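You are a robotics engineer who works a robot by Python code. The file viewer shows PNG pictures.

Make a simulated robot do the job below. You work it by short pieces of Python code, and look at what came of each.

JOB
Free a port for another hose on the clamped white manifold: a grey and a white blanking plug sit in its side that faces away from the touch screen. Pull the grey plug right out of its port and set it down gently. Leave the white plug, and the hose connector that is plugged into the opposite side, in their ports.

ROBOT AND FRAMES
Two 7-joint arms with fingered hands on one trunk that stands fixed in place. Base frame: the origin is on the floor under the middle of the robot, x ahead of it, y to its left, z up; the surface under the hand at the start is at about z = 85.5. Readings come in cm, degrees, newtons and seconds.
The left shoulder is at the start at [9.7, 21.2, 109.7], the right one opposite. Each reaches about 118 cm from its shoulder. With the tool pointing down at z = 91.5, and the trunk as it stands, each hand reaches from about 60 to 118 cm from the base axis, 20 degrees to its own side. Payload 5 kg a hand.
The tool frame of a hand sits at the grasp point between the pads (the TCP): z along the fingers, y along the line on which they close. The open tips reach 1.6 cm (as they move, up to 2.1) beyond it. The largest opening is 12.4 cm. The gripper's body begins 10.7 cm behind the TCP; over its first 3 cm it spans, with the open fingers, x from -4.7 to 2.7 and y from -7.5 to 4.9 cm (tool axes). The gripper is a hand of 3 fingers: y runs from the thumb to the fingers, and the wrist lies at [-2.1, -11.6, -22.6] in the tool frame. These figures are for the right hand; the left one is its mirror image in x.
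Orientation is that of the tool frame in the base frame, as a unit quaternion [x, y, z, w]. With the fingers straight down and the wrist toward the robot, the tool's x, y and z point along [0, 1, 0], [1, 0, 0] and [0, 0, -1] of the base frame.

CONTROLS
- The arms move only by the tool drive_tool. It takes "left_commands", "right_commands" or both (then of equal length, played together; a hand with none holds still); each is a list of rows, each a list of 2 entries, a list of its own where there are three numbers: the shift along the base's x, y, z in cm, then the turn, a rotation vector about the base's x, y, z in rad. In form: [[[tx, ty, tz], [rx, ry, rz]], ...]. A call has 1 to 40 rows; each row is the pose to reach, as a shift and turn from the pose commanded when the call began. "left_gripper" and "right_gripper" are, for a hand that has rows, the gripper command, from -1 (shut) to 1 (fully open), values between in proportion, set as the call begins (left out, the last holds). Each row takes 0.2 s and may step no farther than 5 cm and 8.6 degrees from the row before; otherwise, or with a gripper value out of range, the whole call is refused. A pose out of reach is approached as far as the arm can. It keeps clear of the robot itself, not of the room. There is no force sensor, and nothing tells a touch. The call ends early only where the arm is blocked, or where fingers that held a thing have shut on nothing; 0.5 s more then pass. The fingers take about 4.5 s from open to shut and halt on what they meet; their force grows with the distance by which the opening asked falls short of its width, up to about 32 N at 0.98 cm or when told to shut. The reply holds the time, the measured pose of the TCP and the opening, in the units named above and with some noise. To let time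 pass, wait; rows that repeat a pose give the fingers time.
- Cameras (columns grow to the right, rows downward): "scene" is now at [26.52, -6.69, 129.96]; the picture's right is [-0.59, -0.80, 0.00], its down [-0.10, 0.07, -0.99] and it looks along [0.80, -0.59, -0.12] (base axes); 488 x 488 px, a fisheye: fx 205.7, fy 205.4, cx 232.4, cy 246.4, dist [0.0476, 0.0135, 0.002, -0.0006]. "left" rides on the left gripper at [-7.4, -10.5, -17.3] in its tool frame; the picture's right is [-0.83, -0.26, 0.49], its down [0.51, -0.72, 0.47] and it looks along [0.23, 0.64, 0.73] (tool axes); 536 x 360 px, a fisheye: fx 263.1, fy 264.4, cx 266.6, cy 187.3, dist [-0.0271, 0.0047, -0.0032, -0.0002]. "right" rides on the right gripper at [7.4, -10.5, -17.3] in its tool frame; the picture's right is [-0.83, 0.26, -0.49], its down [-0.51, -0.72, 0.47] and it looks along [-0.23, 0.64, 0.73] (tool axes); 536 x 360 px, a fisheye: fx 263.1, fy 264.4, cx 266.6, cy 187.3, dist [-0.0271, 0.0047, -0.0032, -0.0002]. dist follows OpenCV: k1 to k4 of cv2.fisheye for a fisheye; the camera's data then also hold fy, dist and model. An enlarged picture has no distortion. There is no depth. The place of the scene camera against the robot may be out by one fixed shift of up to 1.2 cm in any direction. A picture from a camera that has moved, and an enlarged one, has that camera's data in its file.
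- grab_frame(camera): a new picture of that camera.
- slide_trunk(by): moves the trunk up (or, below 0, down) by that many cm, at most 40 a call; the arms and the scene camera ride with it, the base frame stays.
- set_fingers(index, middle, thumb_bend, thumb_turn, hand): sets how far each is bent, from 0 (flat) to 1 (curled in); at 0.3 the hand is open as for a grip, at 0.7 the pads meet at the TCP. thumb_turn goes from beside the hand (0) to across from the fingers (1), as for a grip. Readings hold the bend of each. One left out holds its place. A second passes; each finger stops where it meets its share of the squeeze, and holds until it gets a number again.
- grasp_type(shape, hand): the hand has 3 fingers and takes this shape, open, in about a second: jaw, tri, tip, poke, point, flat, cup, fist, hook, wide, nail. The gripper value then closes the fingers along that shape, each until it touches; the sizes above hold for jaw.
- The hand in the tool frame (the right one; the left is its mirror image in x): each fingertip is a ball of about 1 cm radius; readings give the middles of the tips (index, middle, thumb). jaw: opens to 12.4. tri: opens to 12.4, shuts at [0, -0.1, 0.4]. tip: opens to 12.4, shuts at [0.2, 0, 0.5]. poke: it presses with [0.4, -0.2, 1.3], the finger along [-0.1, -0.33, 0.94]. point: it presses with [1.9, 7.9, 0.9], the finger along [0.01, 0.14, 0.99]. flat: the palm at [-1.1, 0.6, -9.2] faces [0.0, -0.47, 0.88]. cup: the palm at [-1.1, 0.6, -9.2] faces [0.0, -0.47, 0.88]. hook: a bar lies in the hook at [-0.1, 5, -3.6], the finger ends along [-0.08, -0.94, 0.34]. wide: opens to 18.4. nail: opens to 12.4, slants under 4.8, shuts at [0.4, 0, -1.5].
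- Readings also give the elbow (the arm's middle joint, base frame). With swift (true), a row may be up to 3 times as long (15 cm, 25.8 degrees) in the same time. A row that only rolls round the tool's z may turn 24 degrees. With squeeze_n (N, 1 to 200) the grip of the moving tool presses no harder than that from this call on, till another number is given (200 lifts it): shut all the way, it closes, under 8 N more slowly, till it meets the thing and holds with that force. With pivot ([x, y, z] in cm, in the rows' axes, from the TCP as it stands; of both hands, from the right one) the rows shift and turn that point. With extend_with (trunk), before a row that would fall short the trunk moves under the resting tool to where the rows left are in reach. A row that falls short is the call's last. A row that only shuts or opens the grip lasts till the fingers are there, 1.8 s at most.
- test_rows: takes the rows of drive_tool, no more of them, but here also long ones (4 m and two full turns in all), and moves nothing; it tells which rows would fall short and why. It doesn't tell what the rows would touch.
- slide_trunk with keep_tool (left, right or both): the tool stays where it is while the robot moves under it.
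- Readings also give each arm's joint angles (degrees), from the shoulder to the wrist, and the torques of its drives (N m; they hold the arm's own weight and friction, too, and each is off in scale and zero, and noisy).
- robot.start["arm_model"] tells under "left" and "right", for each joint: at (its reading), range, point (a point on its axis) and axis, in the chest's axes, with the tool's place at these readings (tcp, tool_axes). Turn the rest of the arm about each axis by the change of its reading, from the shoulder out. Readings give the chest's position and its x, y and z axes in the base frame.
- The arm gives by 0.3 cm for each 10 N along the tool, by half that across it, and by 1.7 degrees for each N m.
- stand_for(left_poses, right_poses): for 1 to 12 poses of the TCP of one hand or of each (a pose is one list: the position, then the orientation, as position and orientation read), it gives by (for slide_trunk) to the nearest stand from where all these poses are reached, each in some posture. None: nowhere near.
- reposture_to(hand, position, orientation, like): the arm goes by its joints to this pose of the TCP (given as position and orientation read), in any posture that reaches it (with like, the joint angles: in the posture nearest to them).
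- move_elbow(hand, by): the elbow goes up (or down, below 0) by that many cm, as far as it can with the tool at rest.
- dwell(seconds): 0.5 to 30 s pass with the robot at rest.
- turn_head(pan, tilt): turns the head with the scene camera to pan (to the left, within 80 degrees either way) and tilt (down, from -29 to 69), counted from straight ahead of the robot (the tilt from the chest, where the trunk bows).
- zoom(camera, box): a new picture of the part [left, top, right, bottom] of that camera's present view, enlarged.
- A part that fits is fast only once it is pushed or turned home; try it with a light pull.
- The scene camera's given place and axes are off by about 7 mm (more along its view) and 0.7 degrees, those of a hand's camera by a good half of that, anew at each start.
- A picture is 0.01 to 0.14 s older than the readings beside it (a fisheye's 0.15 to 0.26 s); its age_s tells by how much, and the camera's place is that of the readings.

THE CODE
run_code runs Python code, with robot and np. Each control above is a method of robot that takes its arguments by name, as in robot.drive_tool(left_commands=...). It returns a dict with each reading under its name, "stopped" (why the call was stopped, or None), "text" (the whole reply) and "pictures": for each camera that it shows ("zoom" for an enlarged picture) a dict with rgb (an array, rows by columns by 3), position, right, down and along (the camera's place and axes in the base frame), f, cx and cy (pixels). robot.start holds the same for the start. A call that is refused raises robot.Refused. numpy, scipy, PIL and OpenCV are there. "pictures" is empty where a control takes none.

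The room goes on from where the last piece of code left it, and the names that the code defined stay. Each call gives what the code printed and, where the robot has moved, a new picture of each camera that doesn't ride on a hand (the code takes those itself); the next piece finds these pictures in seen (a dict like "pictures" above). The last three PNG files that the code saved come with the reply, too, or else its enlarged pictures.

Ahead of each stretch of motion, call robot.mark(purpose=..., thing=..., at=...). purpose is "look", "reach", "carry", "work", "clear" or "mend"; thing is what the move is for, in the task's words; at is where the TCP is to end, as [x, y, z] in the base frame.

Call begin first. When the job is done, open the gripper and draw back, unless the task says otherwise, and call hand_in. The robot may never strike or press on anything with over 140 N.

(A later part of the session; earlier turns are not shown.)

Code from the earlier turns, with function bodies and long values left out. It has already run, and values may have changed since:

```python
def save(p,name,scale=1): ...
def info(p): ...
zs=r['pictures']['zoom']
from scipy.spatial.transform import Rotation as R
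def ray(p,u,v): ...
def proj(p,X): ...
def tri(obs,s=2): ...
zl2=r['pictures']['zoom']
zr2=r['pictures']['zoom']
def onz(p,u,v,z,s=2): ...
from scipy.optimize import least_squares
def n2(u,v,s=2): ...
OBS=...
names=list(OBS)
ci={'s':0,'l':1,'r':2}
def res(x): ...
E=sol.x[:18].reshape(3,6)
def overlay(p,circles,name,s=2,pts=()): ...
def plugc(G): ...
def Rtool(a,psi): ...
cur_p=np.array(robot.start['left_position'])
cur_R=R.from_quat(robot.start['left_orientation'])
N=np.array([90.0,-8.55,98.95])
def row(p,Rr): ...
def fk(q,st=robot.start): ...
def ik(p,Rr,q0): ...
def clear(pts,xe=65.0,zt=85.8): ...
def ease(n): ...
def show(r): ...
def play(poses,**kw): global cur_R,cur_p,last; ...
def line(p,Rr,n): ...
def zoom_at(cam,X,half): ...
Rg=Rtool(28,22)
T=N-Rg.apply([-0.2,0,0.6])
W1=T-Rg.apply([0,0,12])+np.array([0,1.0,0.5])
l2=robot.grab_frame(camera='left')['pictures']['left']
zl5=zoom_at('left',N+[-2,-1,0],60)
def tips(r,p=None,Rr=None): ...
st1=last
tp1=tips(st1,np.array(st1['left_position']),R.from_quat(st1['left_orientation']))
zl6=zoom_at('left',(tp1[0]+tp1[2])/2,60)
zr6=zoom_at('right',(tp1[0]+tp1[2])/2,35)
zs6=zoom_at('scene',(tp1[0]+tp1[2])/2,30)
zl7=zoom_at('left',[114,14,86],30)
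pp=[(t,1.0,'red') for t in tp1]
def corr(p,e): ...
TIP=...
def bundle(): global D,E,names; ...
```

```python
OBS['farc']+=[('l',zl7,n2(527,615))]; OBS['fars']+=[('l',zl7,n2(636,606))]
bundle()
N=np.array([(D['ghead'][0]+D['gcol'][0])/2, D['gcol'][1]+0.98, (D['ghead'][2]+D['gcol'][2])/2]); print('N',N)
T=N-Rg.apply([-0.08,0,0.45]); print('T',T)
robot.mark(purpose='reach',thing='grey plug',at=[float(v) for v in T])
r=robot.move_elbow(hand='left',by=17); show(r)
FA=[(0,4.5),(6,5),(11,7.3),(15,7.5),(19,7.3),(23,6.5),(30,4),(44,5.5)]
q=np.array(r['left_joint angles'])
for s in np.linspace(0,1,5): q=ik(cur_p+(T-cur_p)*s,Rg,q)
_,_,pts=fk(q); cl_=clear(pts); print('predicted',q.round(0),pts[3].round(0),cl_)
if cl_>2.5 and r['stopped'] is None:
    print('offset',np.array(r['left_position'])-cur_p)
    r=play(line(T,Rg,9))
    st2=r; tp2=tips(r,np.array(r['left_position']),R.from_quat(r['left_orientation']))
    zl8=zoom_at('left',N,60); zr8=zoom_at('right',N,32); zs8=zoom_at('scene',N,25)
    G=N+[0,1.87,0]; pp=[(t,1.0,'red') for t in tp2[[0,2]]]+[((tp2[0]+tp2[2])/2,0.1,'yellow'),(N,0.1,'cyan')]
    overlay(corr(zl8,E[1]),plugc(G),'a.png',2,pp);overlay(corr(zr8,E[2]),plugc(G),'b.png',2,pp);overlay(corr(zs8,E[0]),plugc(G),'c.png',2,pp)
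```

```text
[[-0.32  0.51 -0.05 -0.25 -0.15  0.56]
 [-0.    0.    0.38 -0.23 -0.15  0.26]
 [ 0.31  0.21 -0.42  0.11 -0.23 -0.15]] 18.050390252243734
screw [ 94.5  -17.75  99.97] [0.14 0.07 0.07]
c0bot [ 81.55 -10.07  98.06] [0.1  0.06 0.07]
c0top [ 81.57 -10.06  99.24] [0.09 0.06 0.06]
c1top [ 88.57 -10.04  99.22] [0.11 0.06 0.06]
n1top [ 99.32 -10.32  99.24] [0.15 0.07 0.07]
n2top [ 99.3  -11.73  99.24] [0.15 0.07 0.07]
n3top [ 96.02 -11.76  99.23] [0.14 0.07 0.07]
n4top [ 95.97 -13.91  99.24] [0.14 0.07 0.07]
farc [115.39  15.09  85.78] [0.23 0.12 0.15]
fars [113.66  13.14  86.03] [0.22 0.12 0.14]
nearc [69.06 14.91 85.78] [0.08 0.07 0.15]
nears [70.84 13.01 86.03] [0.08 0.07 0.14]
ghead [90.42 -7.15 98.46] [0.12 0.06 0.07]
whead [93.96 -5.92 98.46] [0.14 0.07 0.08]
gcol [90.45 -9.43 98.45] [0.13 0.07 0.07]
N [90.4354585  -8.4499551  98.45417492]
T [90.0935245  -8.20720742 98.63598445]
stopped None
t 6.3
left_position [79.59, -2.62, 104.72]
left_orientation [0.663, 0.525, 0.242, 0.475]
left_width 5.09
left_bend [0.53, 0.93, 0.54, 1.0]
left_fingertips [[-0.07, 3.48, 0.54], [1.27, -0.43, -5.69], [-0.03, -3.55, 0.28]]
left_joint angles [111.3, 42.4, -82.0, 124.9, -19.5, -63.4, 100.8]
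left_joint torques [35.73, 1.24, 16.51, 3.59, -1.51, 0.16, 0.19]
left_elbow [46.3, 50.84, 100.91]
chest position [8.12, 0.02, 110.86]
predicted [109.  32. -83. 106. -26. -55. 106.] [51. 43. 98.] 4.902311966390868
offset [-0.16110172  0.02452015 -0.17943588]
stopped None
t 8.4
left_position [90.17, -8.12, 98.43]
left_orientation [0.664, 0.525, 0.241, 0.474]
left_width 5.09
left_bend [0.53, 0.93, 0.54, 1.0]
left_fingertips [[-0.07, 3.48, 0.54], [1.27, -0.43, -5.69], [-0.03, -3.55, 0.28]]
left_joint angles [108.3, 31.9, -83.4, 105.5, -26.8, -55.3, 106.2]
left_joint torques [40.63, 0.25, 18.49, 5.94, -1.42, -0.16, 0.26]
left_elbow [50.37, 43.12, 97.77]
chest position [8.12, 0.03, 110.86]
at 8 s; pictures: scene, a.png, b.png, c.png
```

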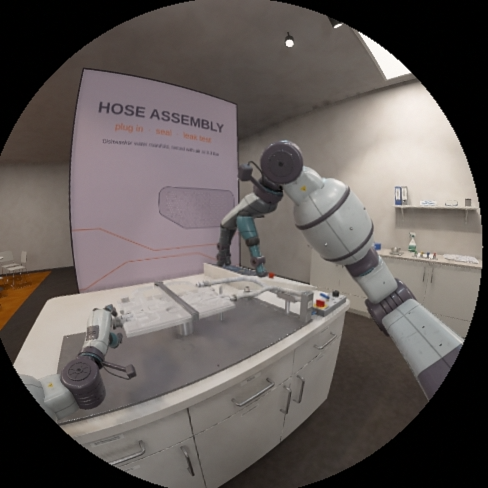

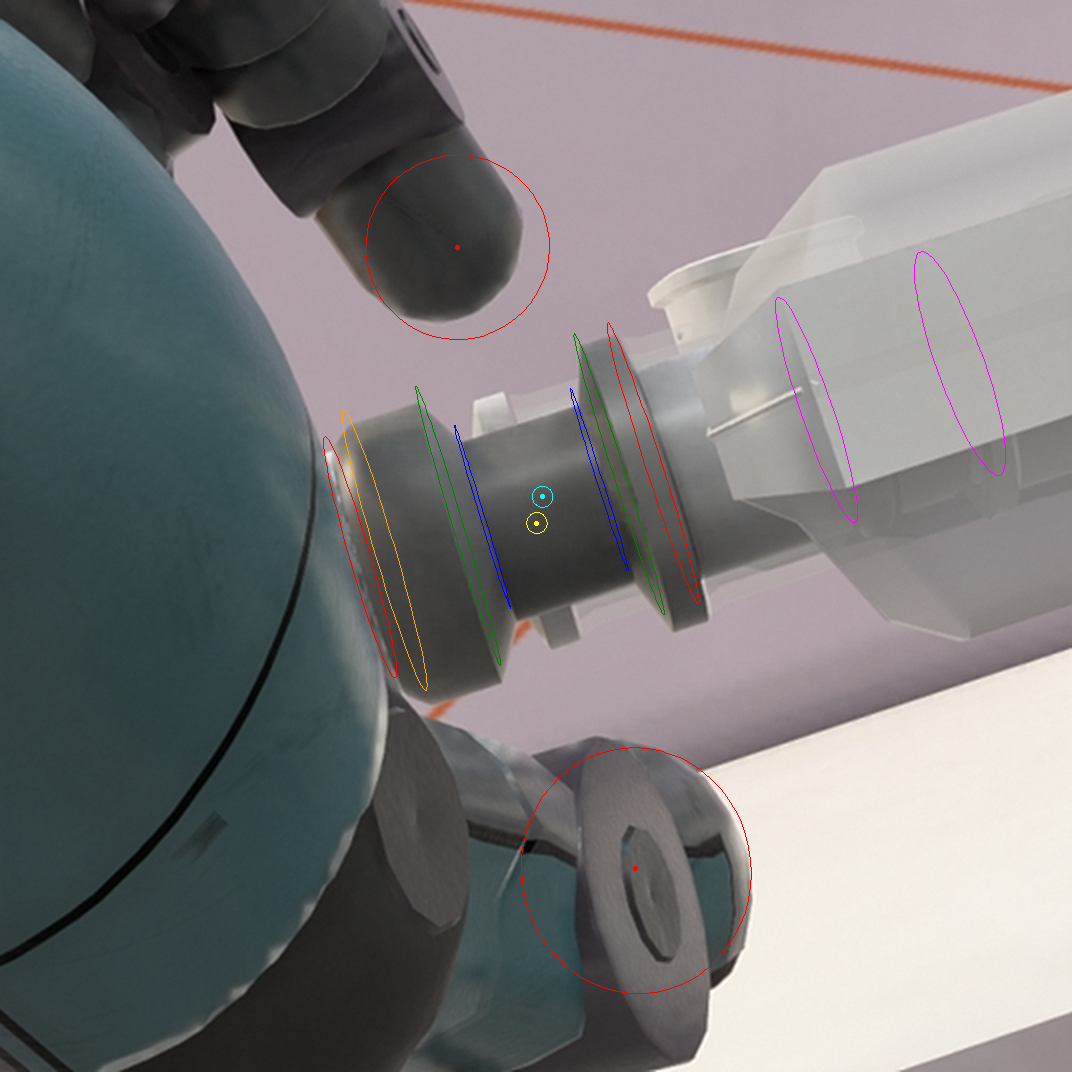

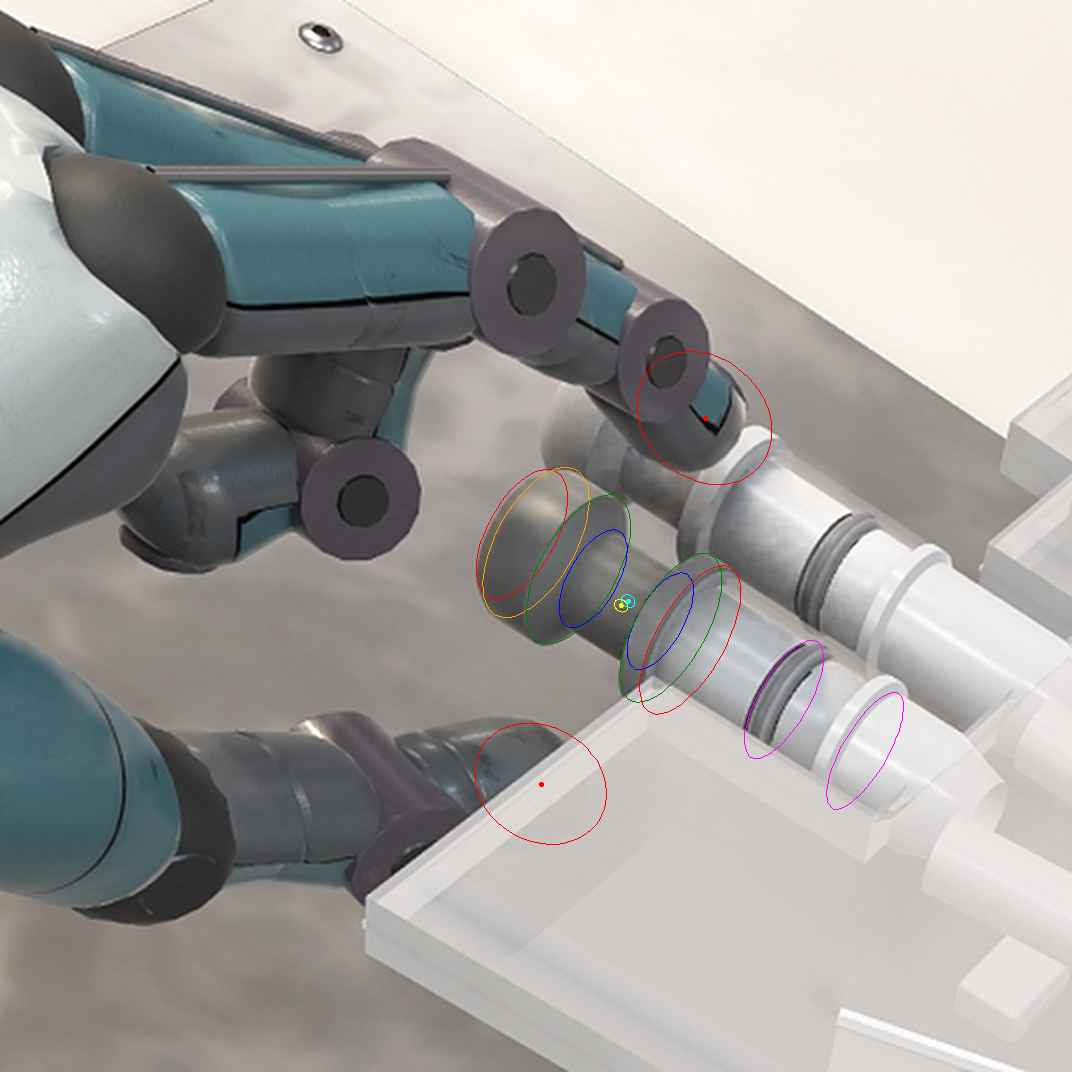

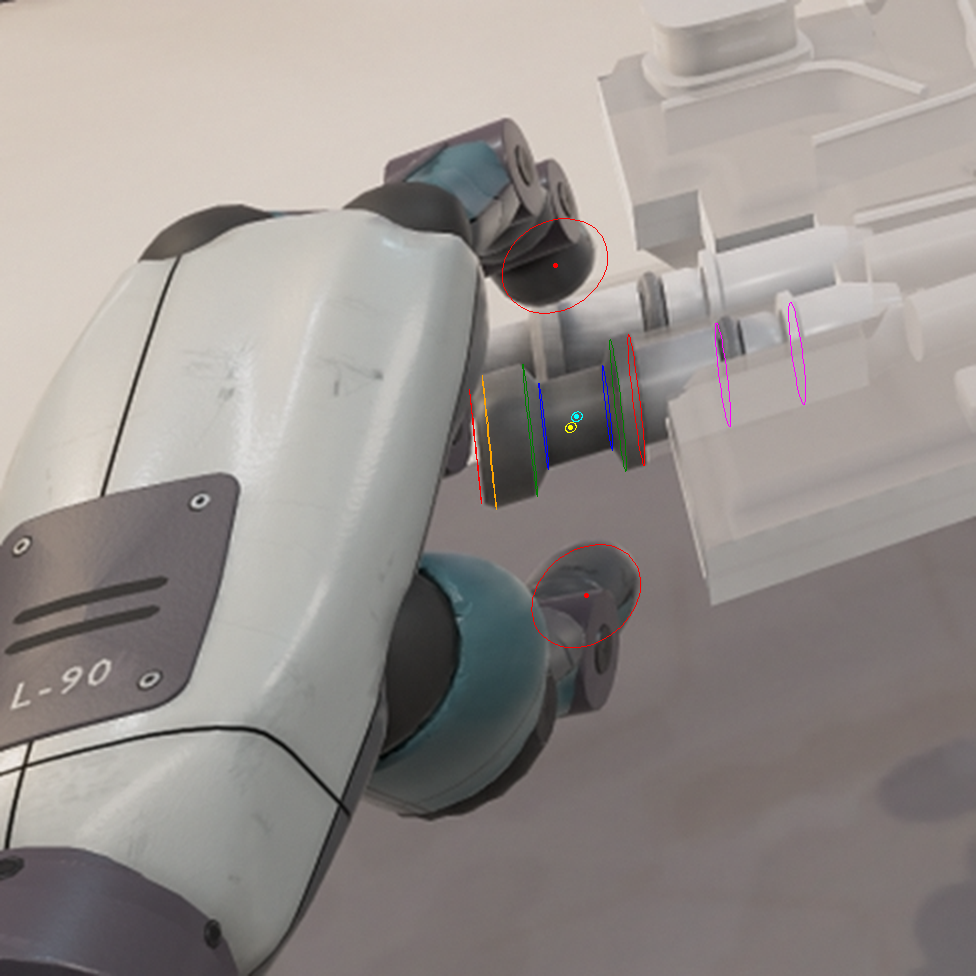

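```python
T2=T+np.array([0.08,-0.17,0.08])
robot.mark(purpose='reach',thing='grey plug',at=[float(v) for v in T2])
r=play([(T2,Rg),(T2,Rg)],left_gripper=-1)
def look3(X,h=(60,32,25)):
    a=zoom_at('left',X,h[0]); b=zoom_at('right',X,h[1]); c=zoom_at('scene',X,h[2])
    save(a,'a.png',2);save(b,'b.png',2);save(c,'c.png',2); return a,b,c
v3=look3(N)
```

```text
stopped None
t 9.3
left_position [90.09, -8.31, 98.56]
left_orientation [0.663, 0.526, 0.242, 0.474]
left_width 3.92
left_bend [0.57, 0.93, 0.58, 1.0]
left_fingertips [[-0.13, 2.71, 0.52], [1.27, -0.43, -5.69], [-0.07, -2.95, 0.28]]
left_joint angles [108.4, 31.6, -83.2, 105.3, -26.7, -55.4, 106.0]
left_joint torques [41.7, -1.25, 18.12, 5.33, -1.3, -0.16, 0.34]
left_elbow [50.44, 43.13, 97.49]
chest position [8.12, 0.04, 110.86]
at 10 s; pictures: scene, a.png, b.png, c.png
```

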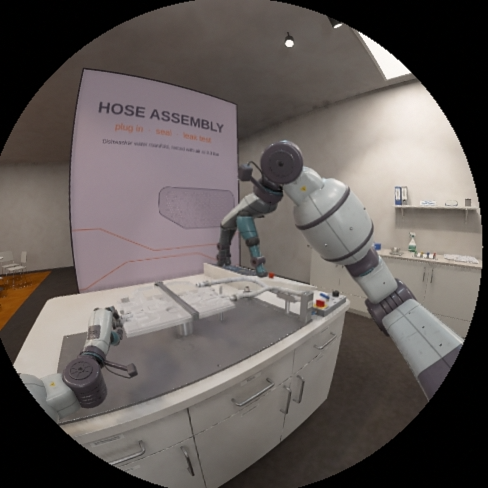

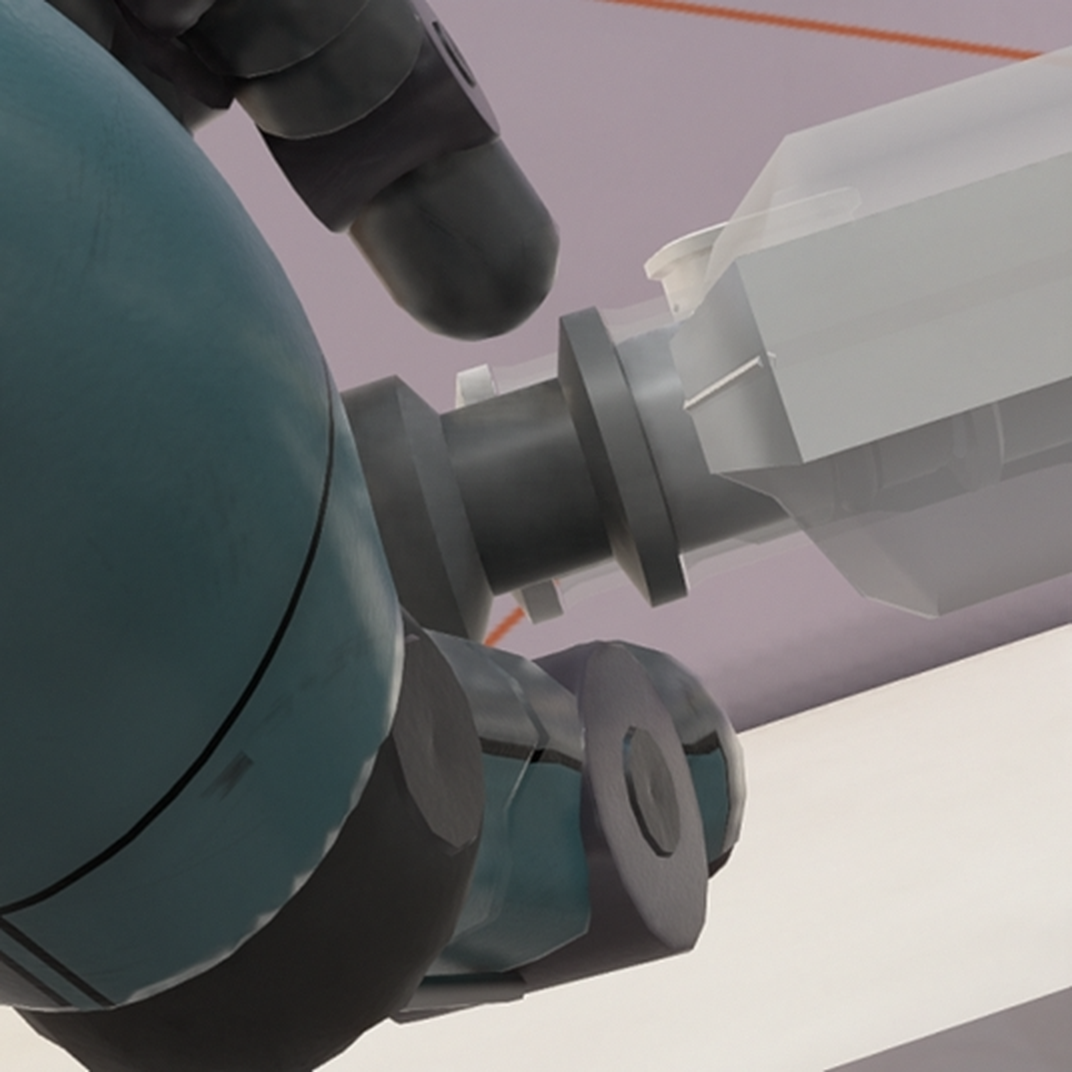

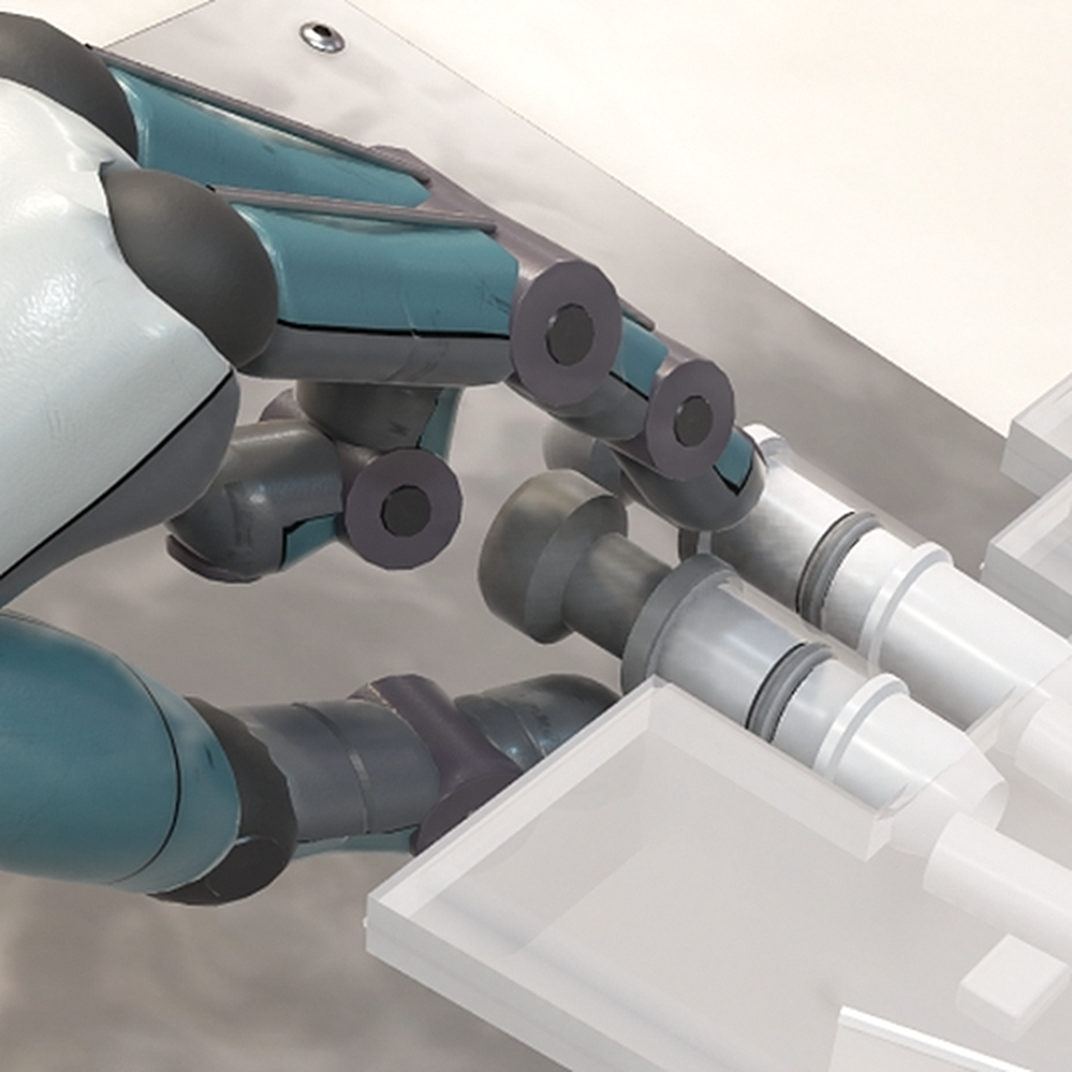

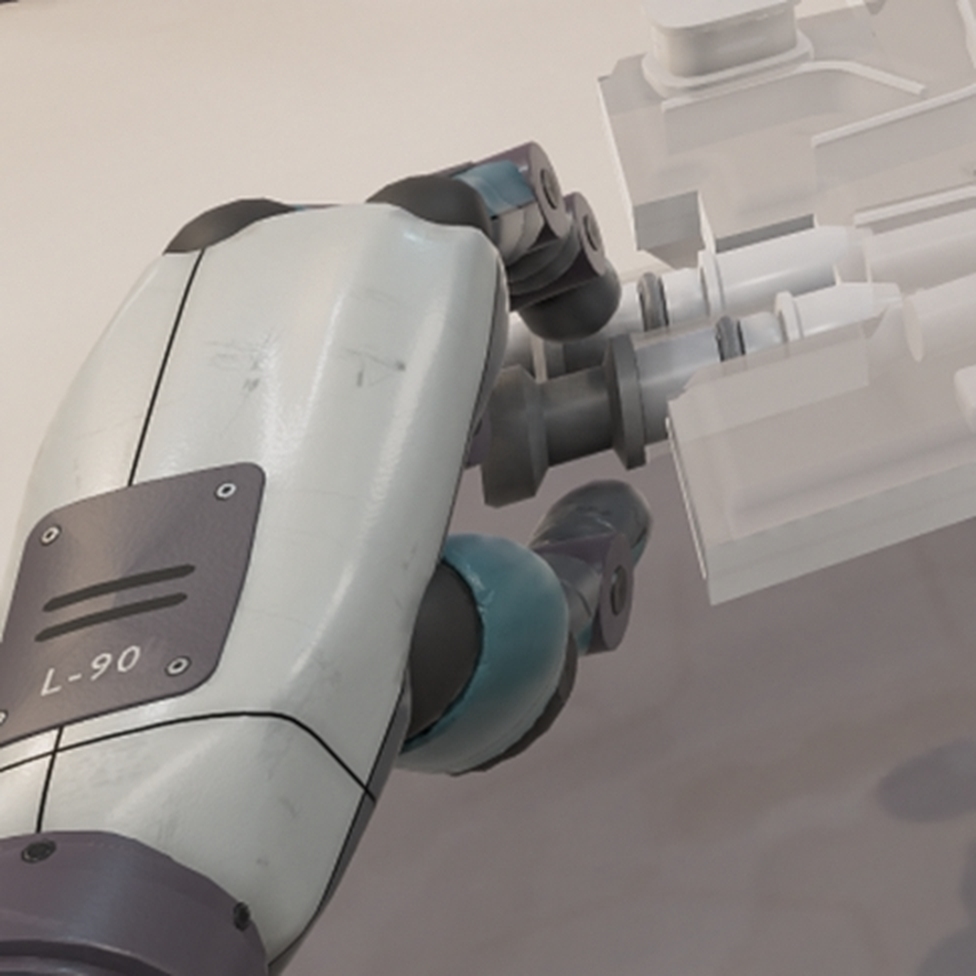

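```python
r=robot.grab_frame(camera='left'); print(r['text'])
if r.get('left_width',9)>2.3:
    r=play([(T2,Rg)],left_gripper=-1)
v3=look3(N)
```

```text
taken
stopped None
t 10.5
left_position [90.14, -8.17, 98.58]
left_orientation [0.662, 0.528, 0.241, 0.474]
left_width 2.31
left_bend [0.65, 0.95, 0.63, 1.0]
left_fingertips [[-0.25, 1.72, 0.39], [1.3, -0.41, -6.18], [-0.06, -1.79, 0.38]]
left_joint angles [108.3, 31.6, -83.2, 105.3, -26.8, -55.5, 106.2]
left_joint torques [41.17, -3.04, 17.58, 7.54, -1.78, 0.82, 0.4]
left_elbow [50.44, 43.13, 97.49]
chest position [8.14, 0.07, 110.85]
at 11 s; pictures: scene, a.png, b.png, c.png
```

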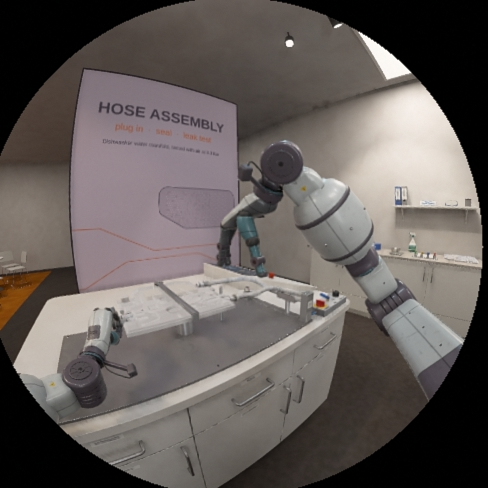

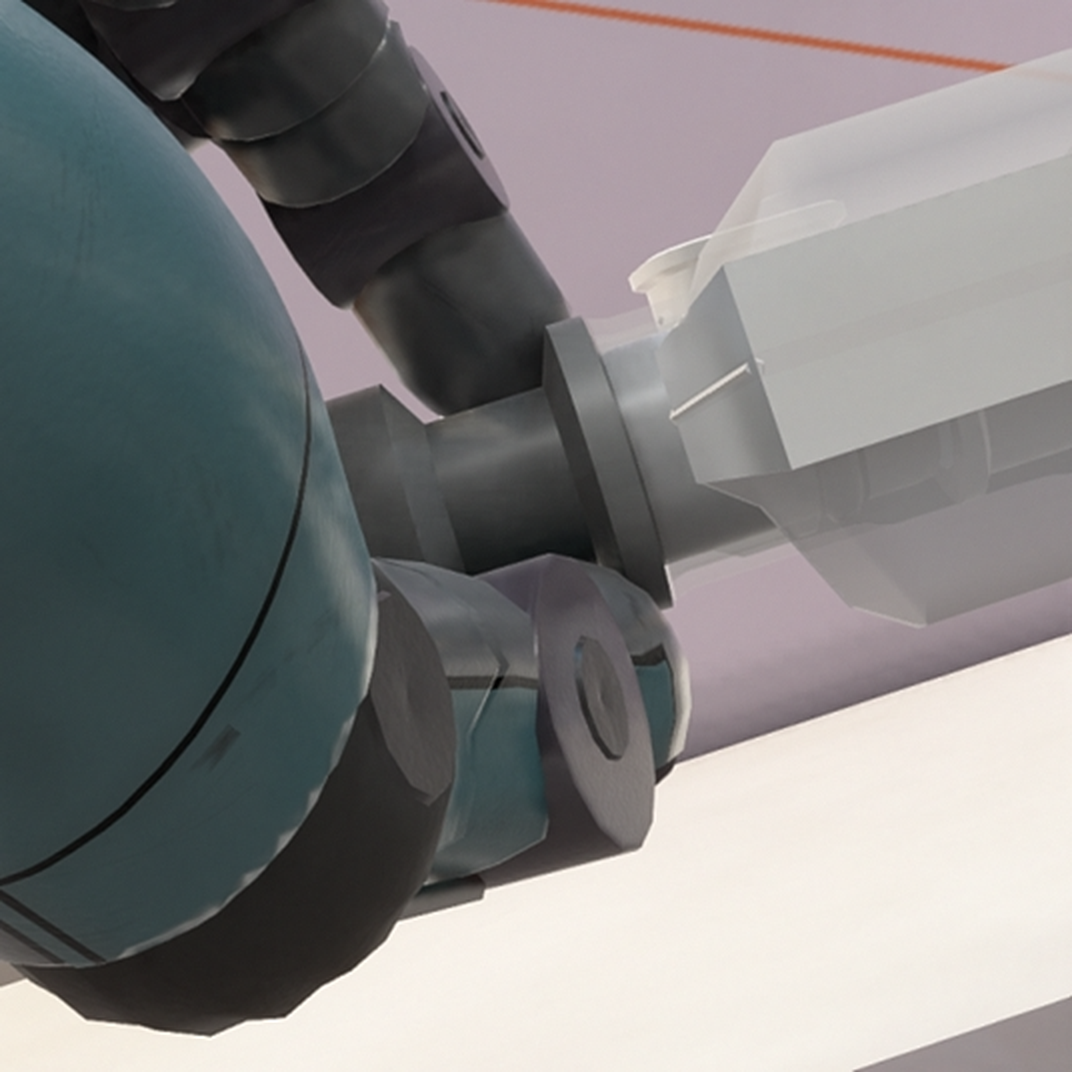

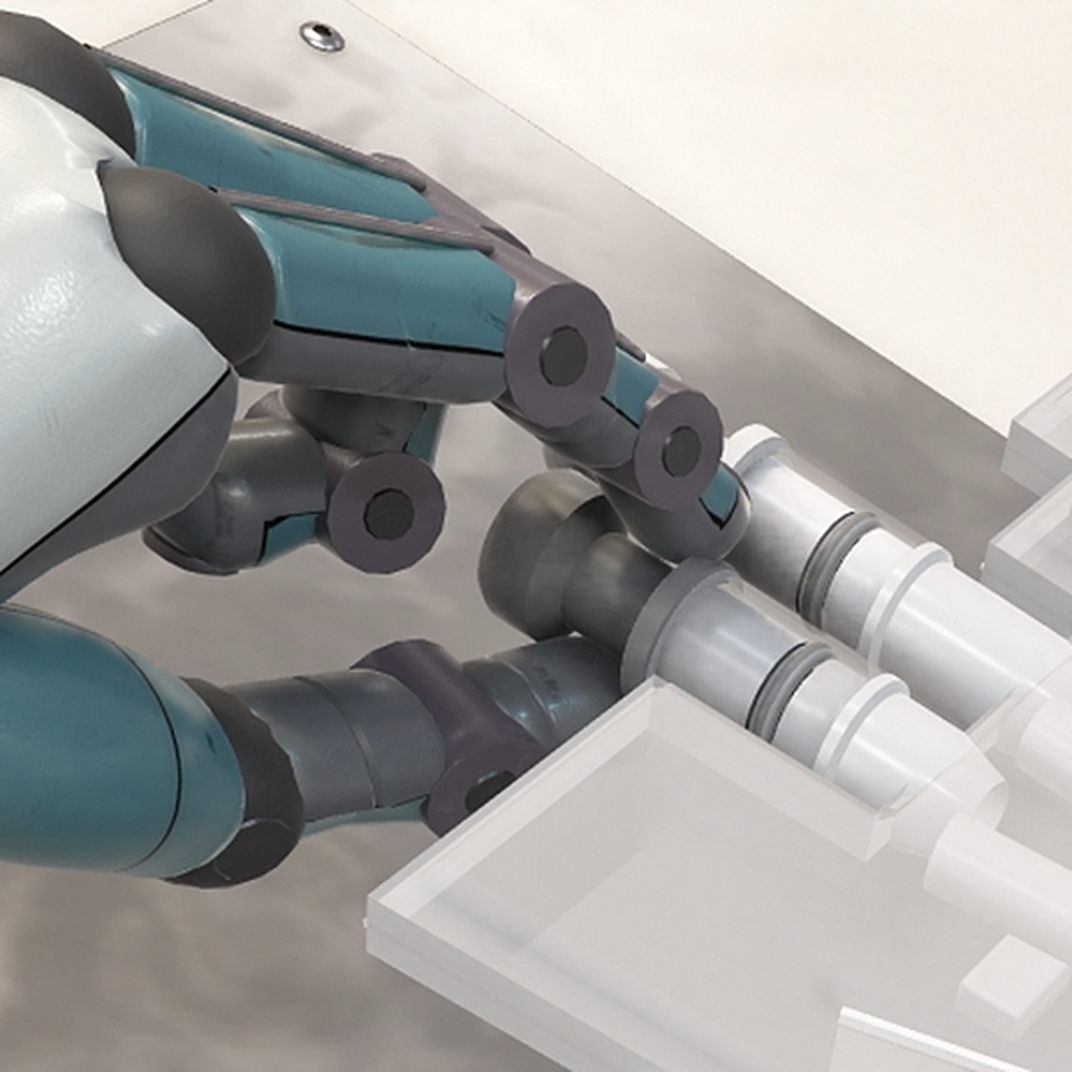

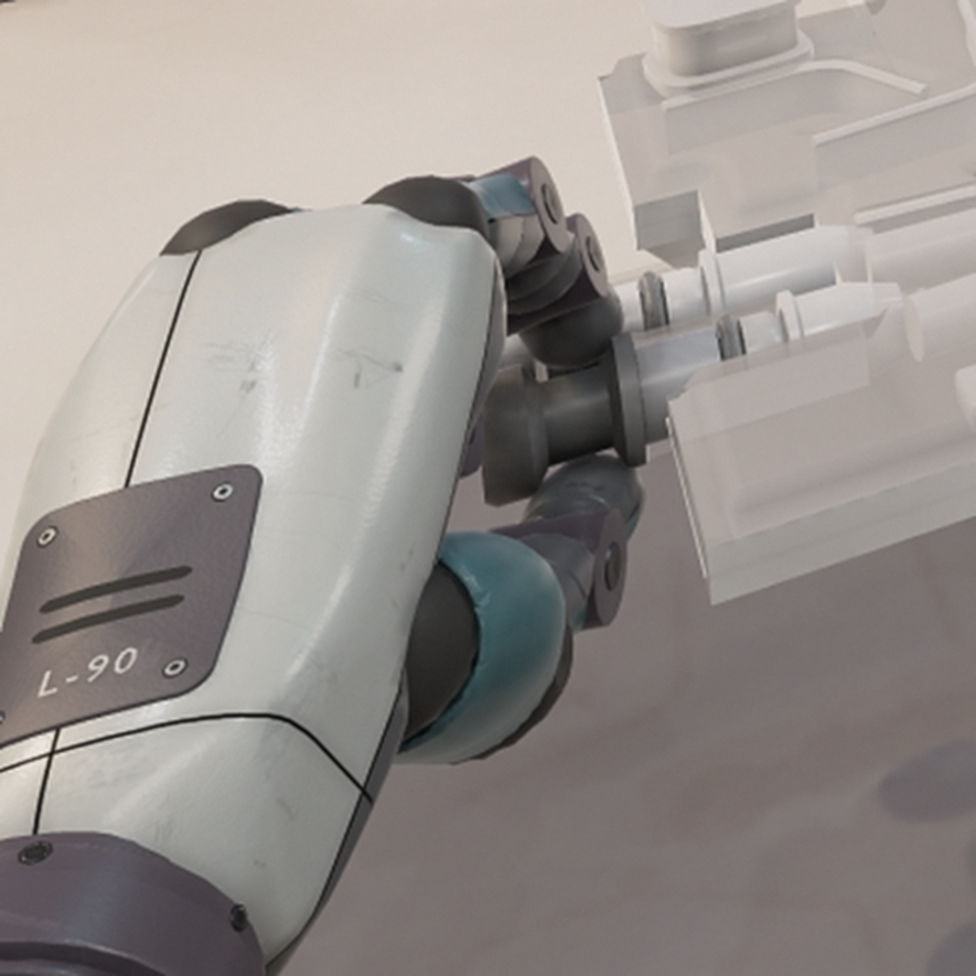

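```python
robot.mark(purpose='work',thing='grey plug',at=[float(v) for v in T2+[0,2.0,0]])
r=play(line(T2+[0,2.0,0],Rg,10))
v4=look3(N+[0,1,0])
```

```text
stopped None
t 12.8
left_position [90.27, -7.5, 98.35]
left_orientation [0.666, 0.523, 0.24, 0.474]
left_width 1.68
left_bend [0.65, 1.0, 0.66, 1.0]
left_fingertips [[-0.41, 1.7, 0.5], [1.33, -0.34, -7.09], [-0.42, -1.49, 0.31]]
left_joint angles [108.6, 33.0, -83.5, 106.0, -26.8, -54.4, 106.8]
left_joint torques [43.07, 14.62, 20.79, -0.91, -1.64, -4.59, -0.33]
left_elbow [49.99, 43.79, 97.64]
chest position [8.12, -0.17, 110.86]
at 13 s; pictures: scene, a.png, b.png, c.png
```

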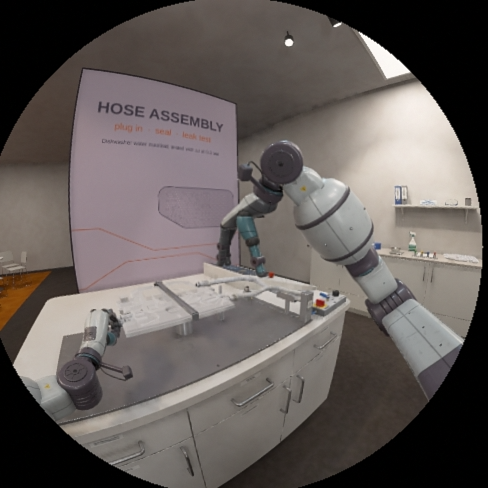

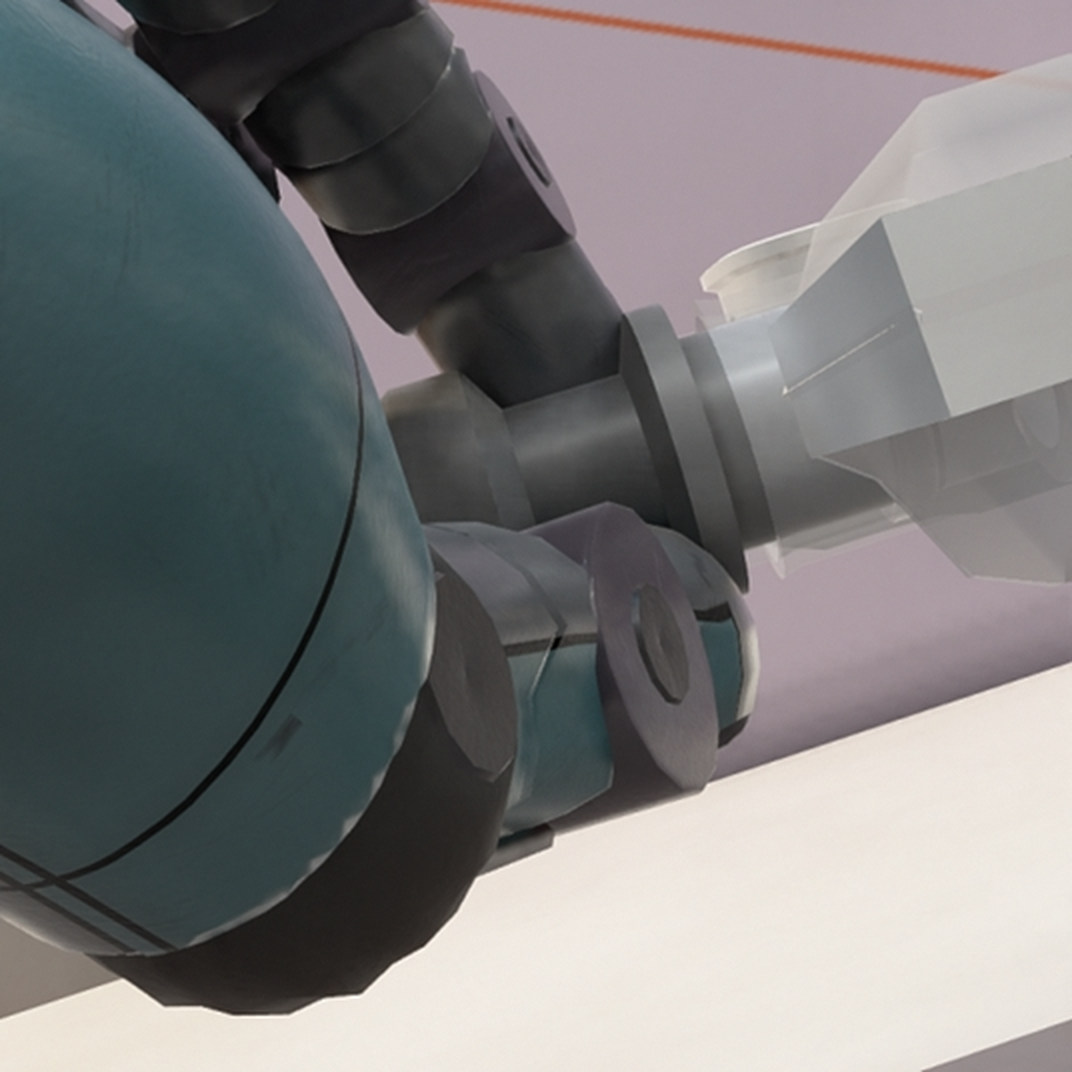

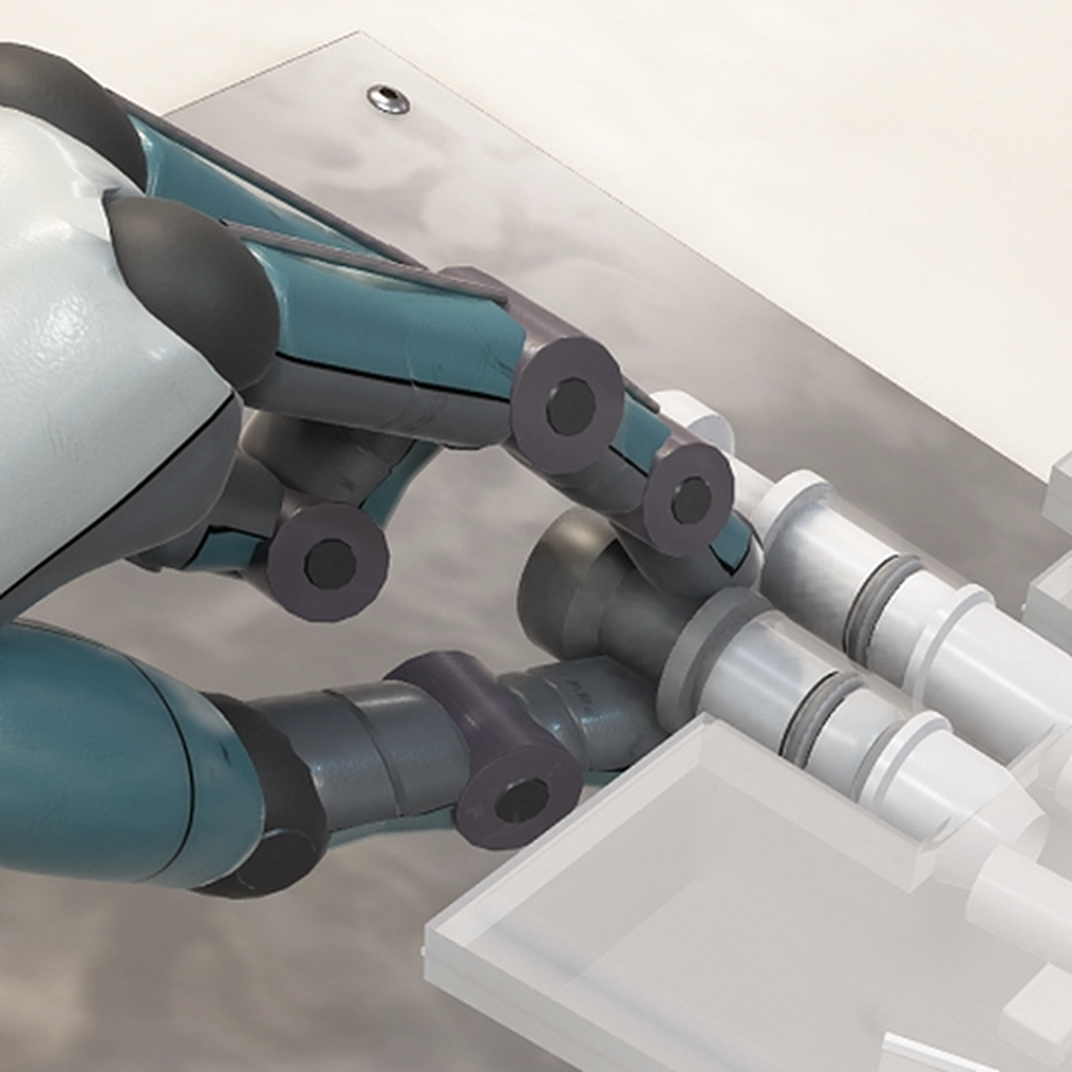

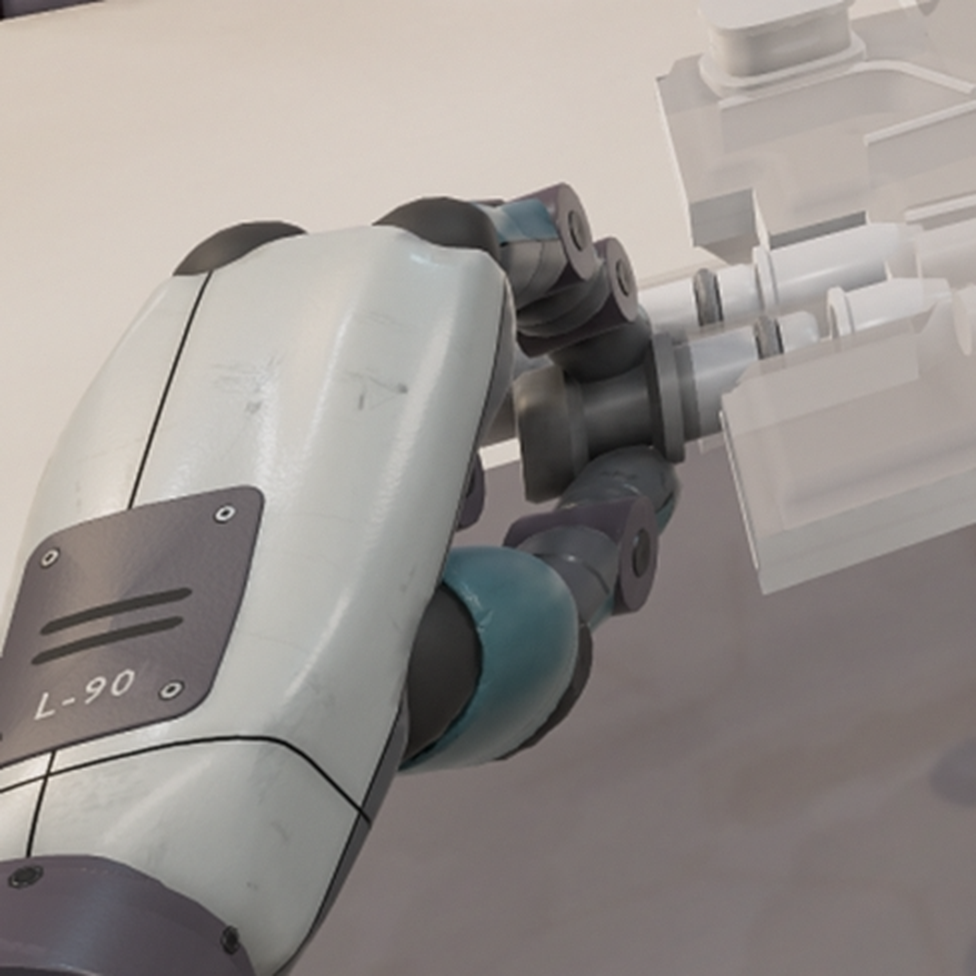

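```python
def force(r,r0):
    q=np.array(r['left_joint angles']); p0=fk(q)[0]
    J=np.array([(fk(q+np.eye(7)[i]*0.1)[0]-p0)/100/np.radians(0.1) for i in range(7)])
    return np.linalg.lstsq(J,np.array(r['left_joint torques'])-np.array(r0['left_joint torques']),rcond=None)[0].round(1)
print('F',force(last,st2))
robot.mark(purpose='work',thing='grey plug',at=[float(v) for v in T2+[0,6.5,0]])
r=play(line(T2+[0,3.4,0],Rg,7)); print('F',force(r,st2))
lag=cur_p[1]-r['left_position'][1]; print('lag',lag)
if lag<1.0 and r['stopped'] is None and r['left_width']>1.0:
    r=play(line(T2+[-0.05,6.5,0],Rg,8)); print('F',force(r,st2))
v5=look3(N+[0,2,0],(80,40,30))
```

```text
F [ 0.6 17.8  1.9]
stopped None
t 14.6
left_position [90.04, -4.99, 98.58]
left_orientation [0.664, 0.526, 0.241, 0.473]
left_width 1.59
left_bend [0.65, 1.0, 0.66, 1.0]
left_fingertips [[-0.3, 1.72, 0.51], [1.37, -0.28, -7.24], [-0.09, -1.7, 0.4]]
left_joint angles [108.1, 35.4, -82.8, 107.1, -26.9, -53.5, 106.9]
left_joint torques [40.03, -0.3, 16.27, 5.58, -1.16, -0.21, 0.22]
left_elbow [49.13, 46.11, 97.86]
chest position [8.04, -0.09, 110.76]
F [ 1.2 -1.3 -1.9]
lag 0.012792580263818465
stopped None
t 16.4
left_position [90.17, -1.91, 98.53]
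left_orientation [0.664, 0.526, 0.241, 0.473]
left_width 1.62
left_bend [0.64, 1.0, 0.66, 1.0]
left_fingertips [[-0.28, 1.65, 0.47], [1.24, -0.33, -7.1], [-0.19, -1.63, 0.33]]
left_joint angles [107.8, 38.7, -82.3, 108.2, -27.3, -51.4, 108.0]
left_joint torques [40.69, 1.64, 18.18, 5.23, -1.12, -0.08, 0.21]
left_elbow [47.41, 48.18, 98.06]
chest position [8.04, -0.08, 110.76]
F [ 0.   1.5 -0.3]
at 16 s; pictures: scene, a.png, b.png, c.png
```

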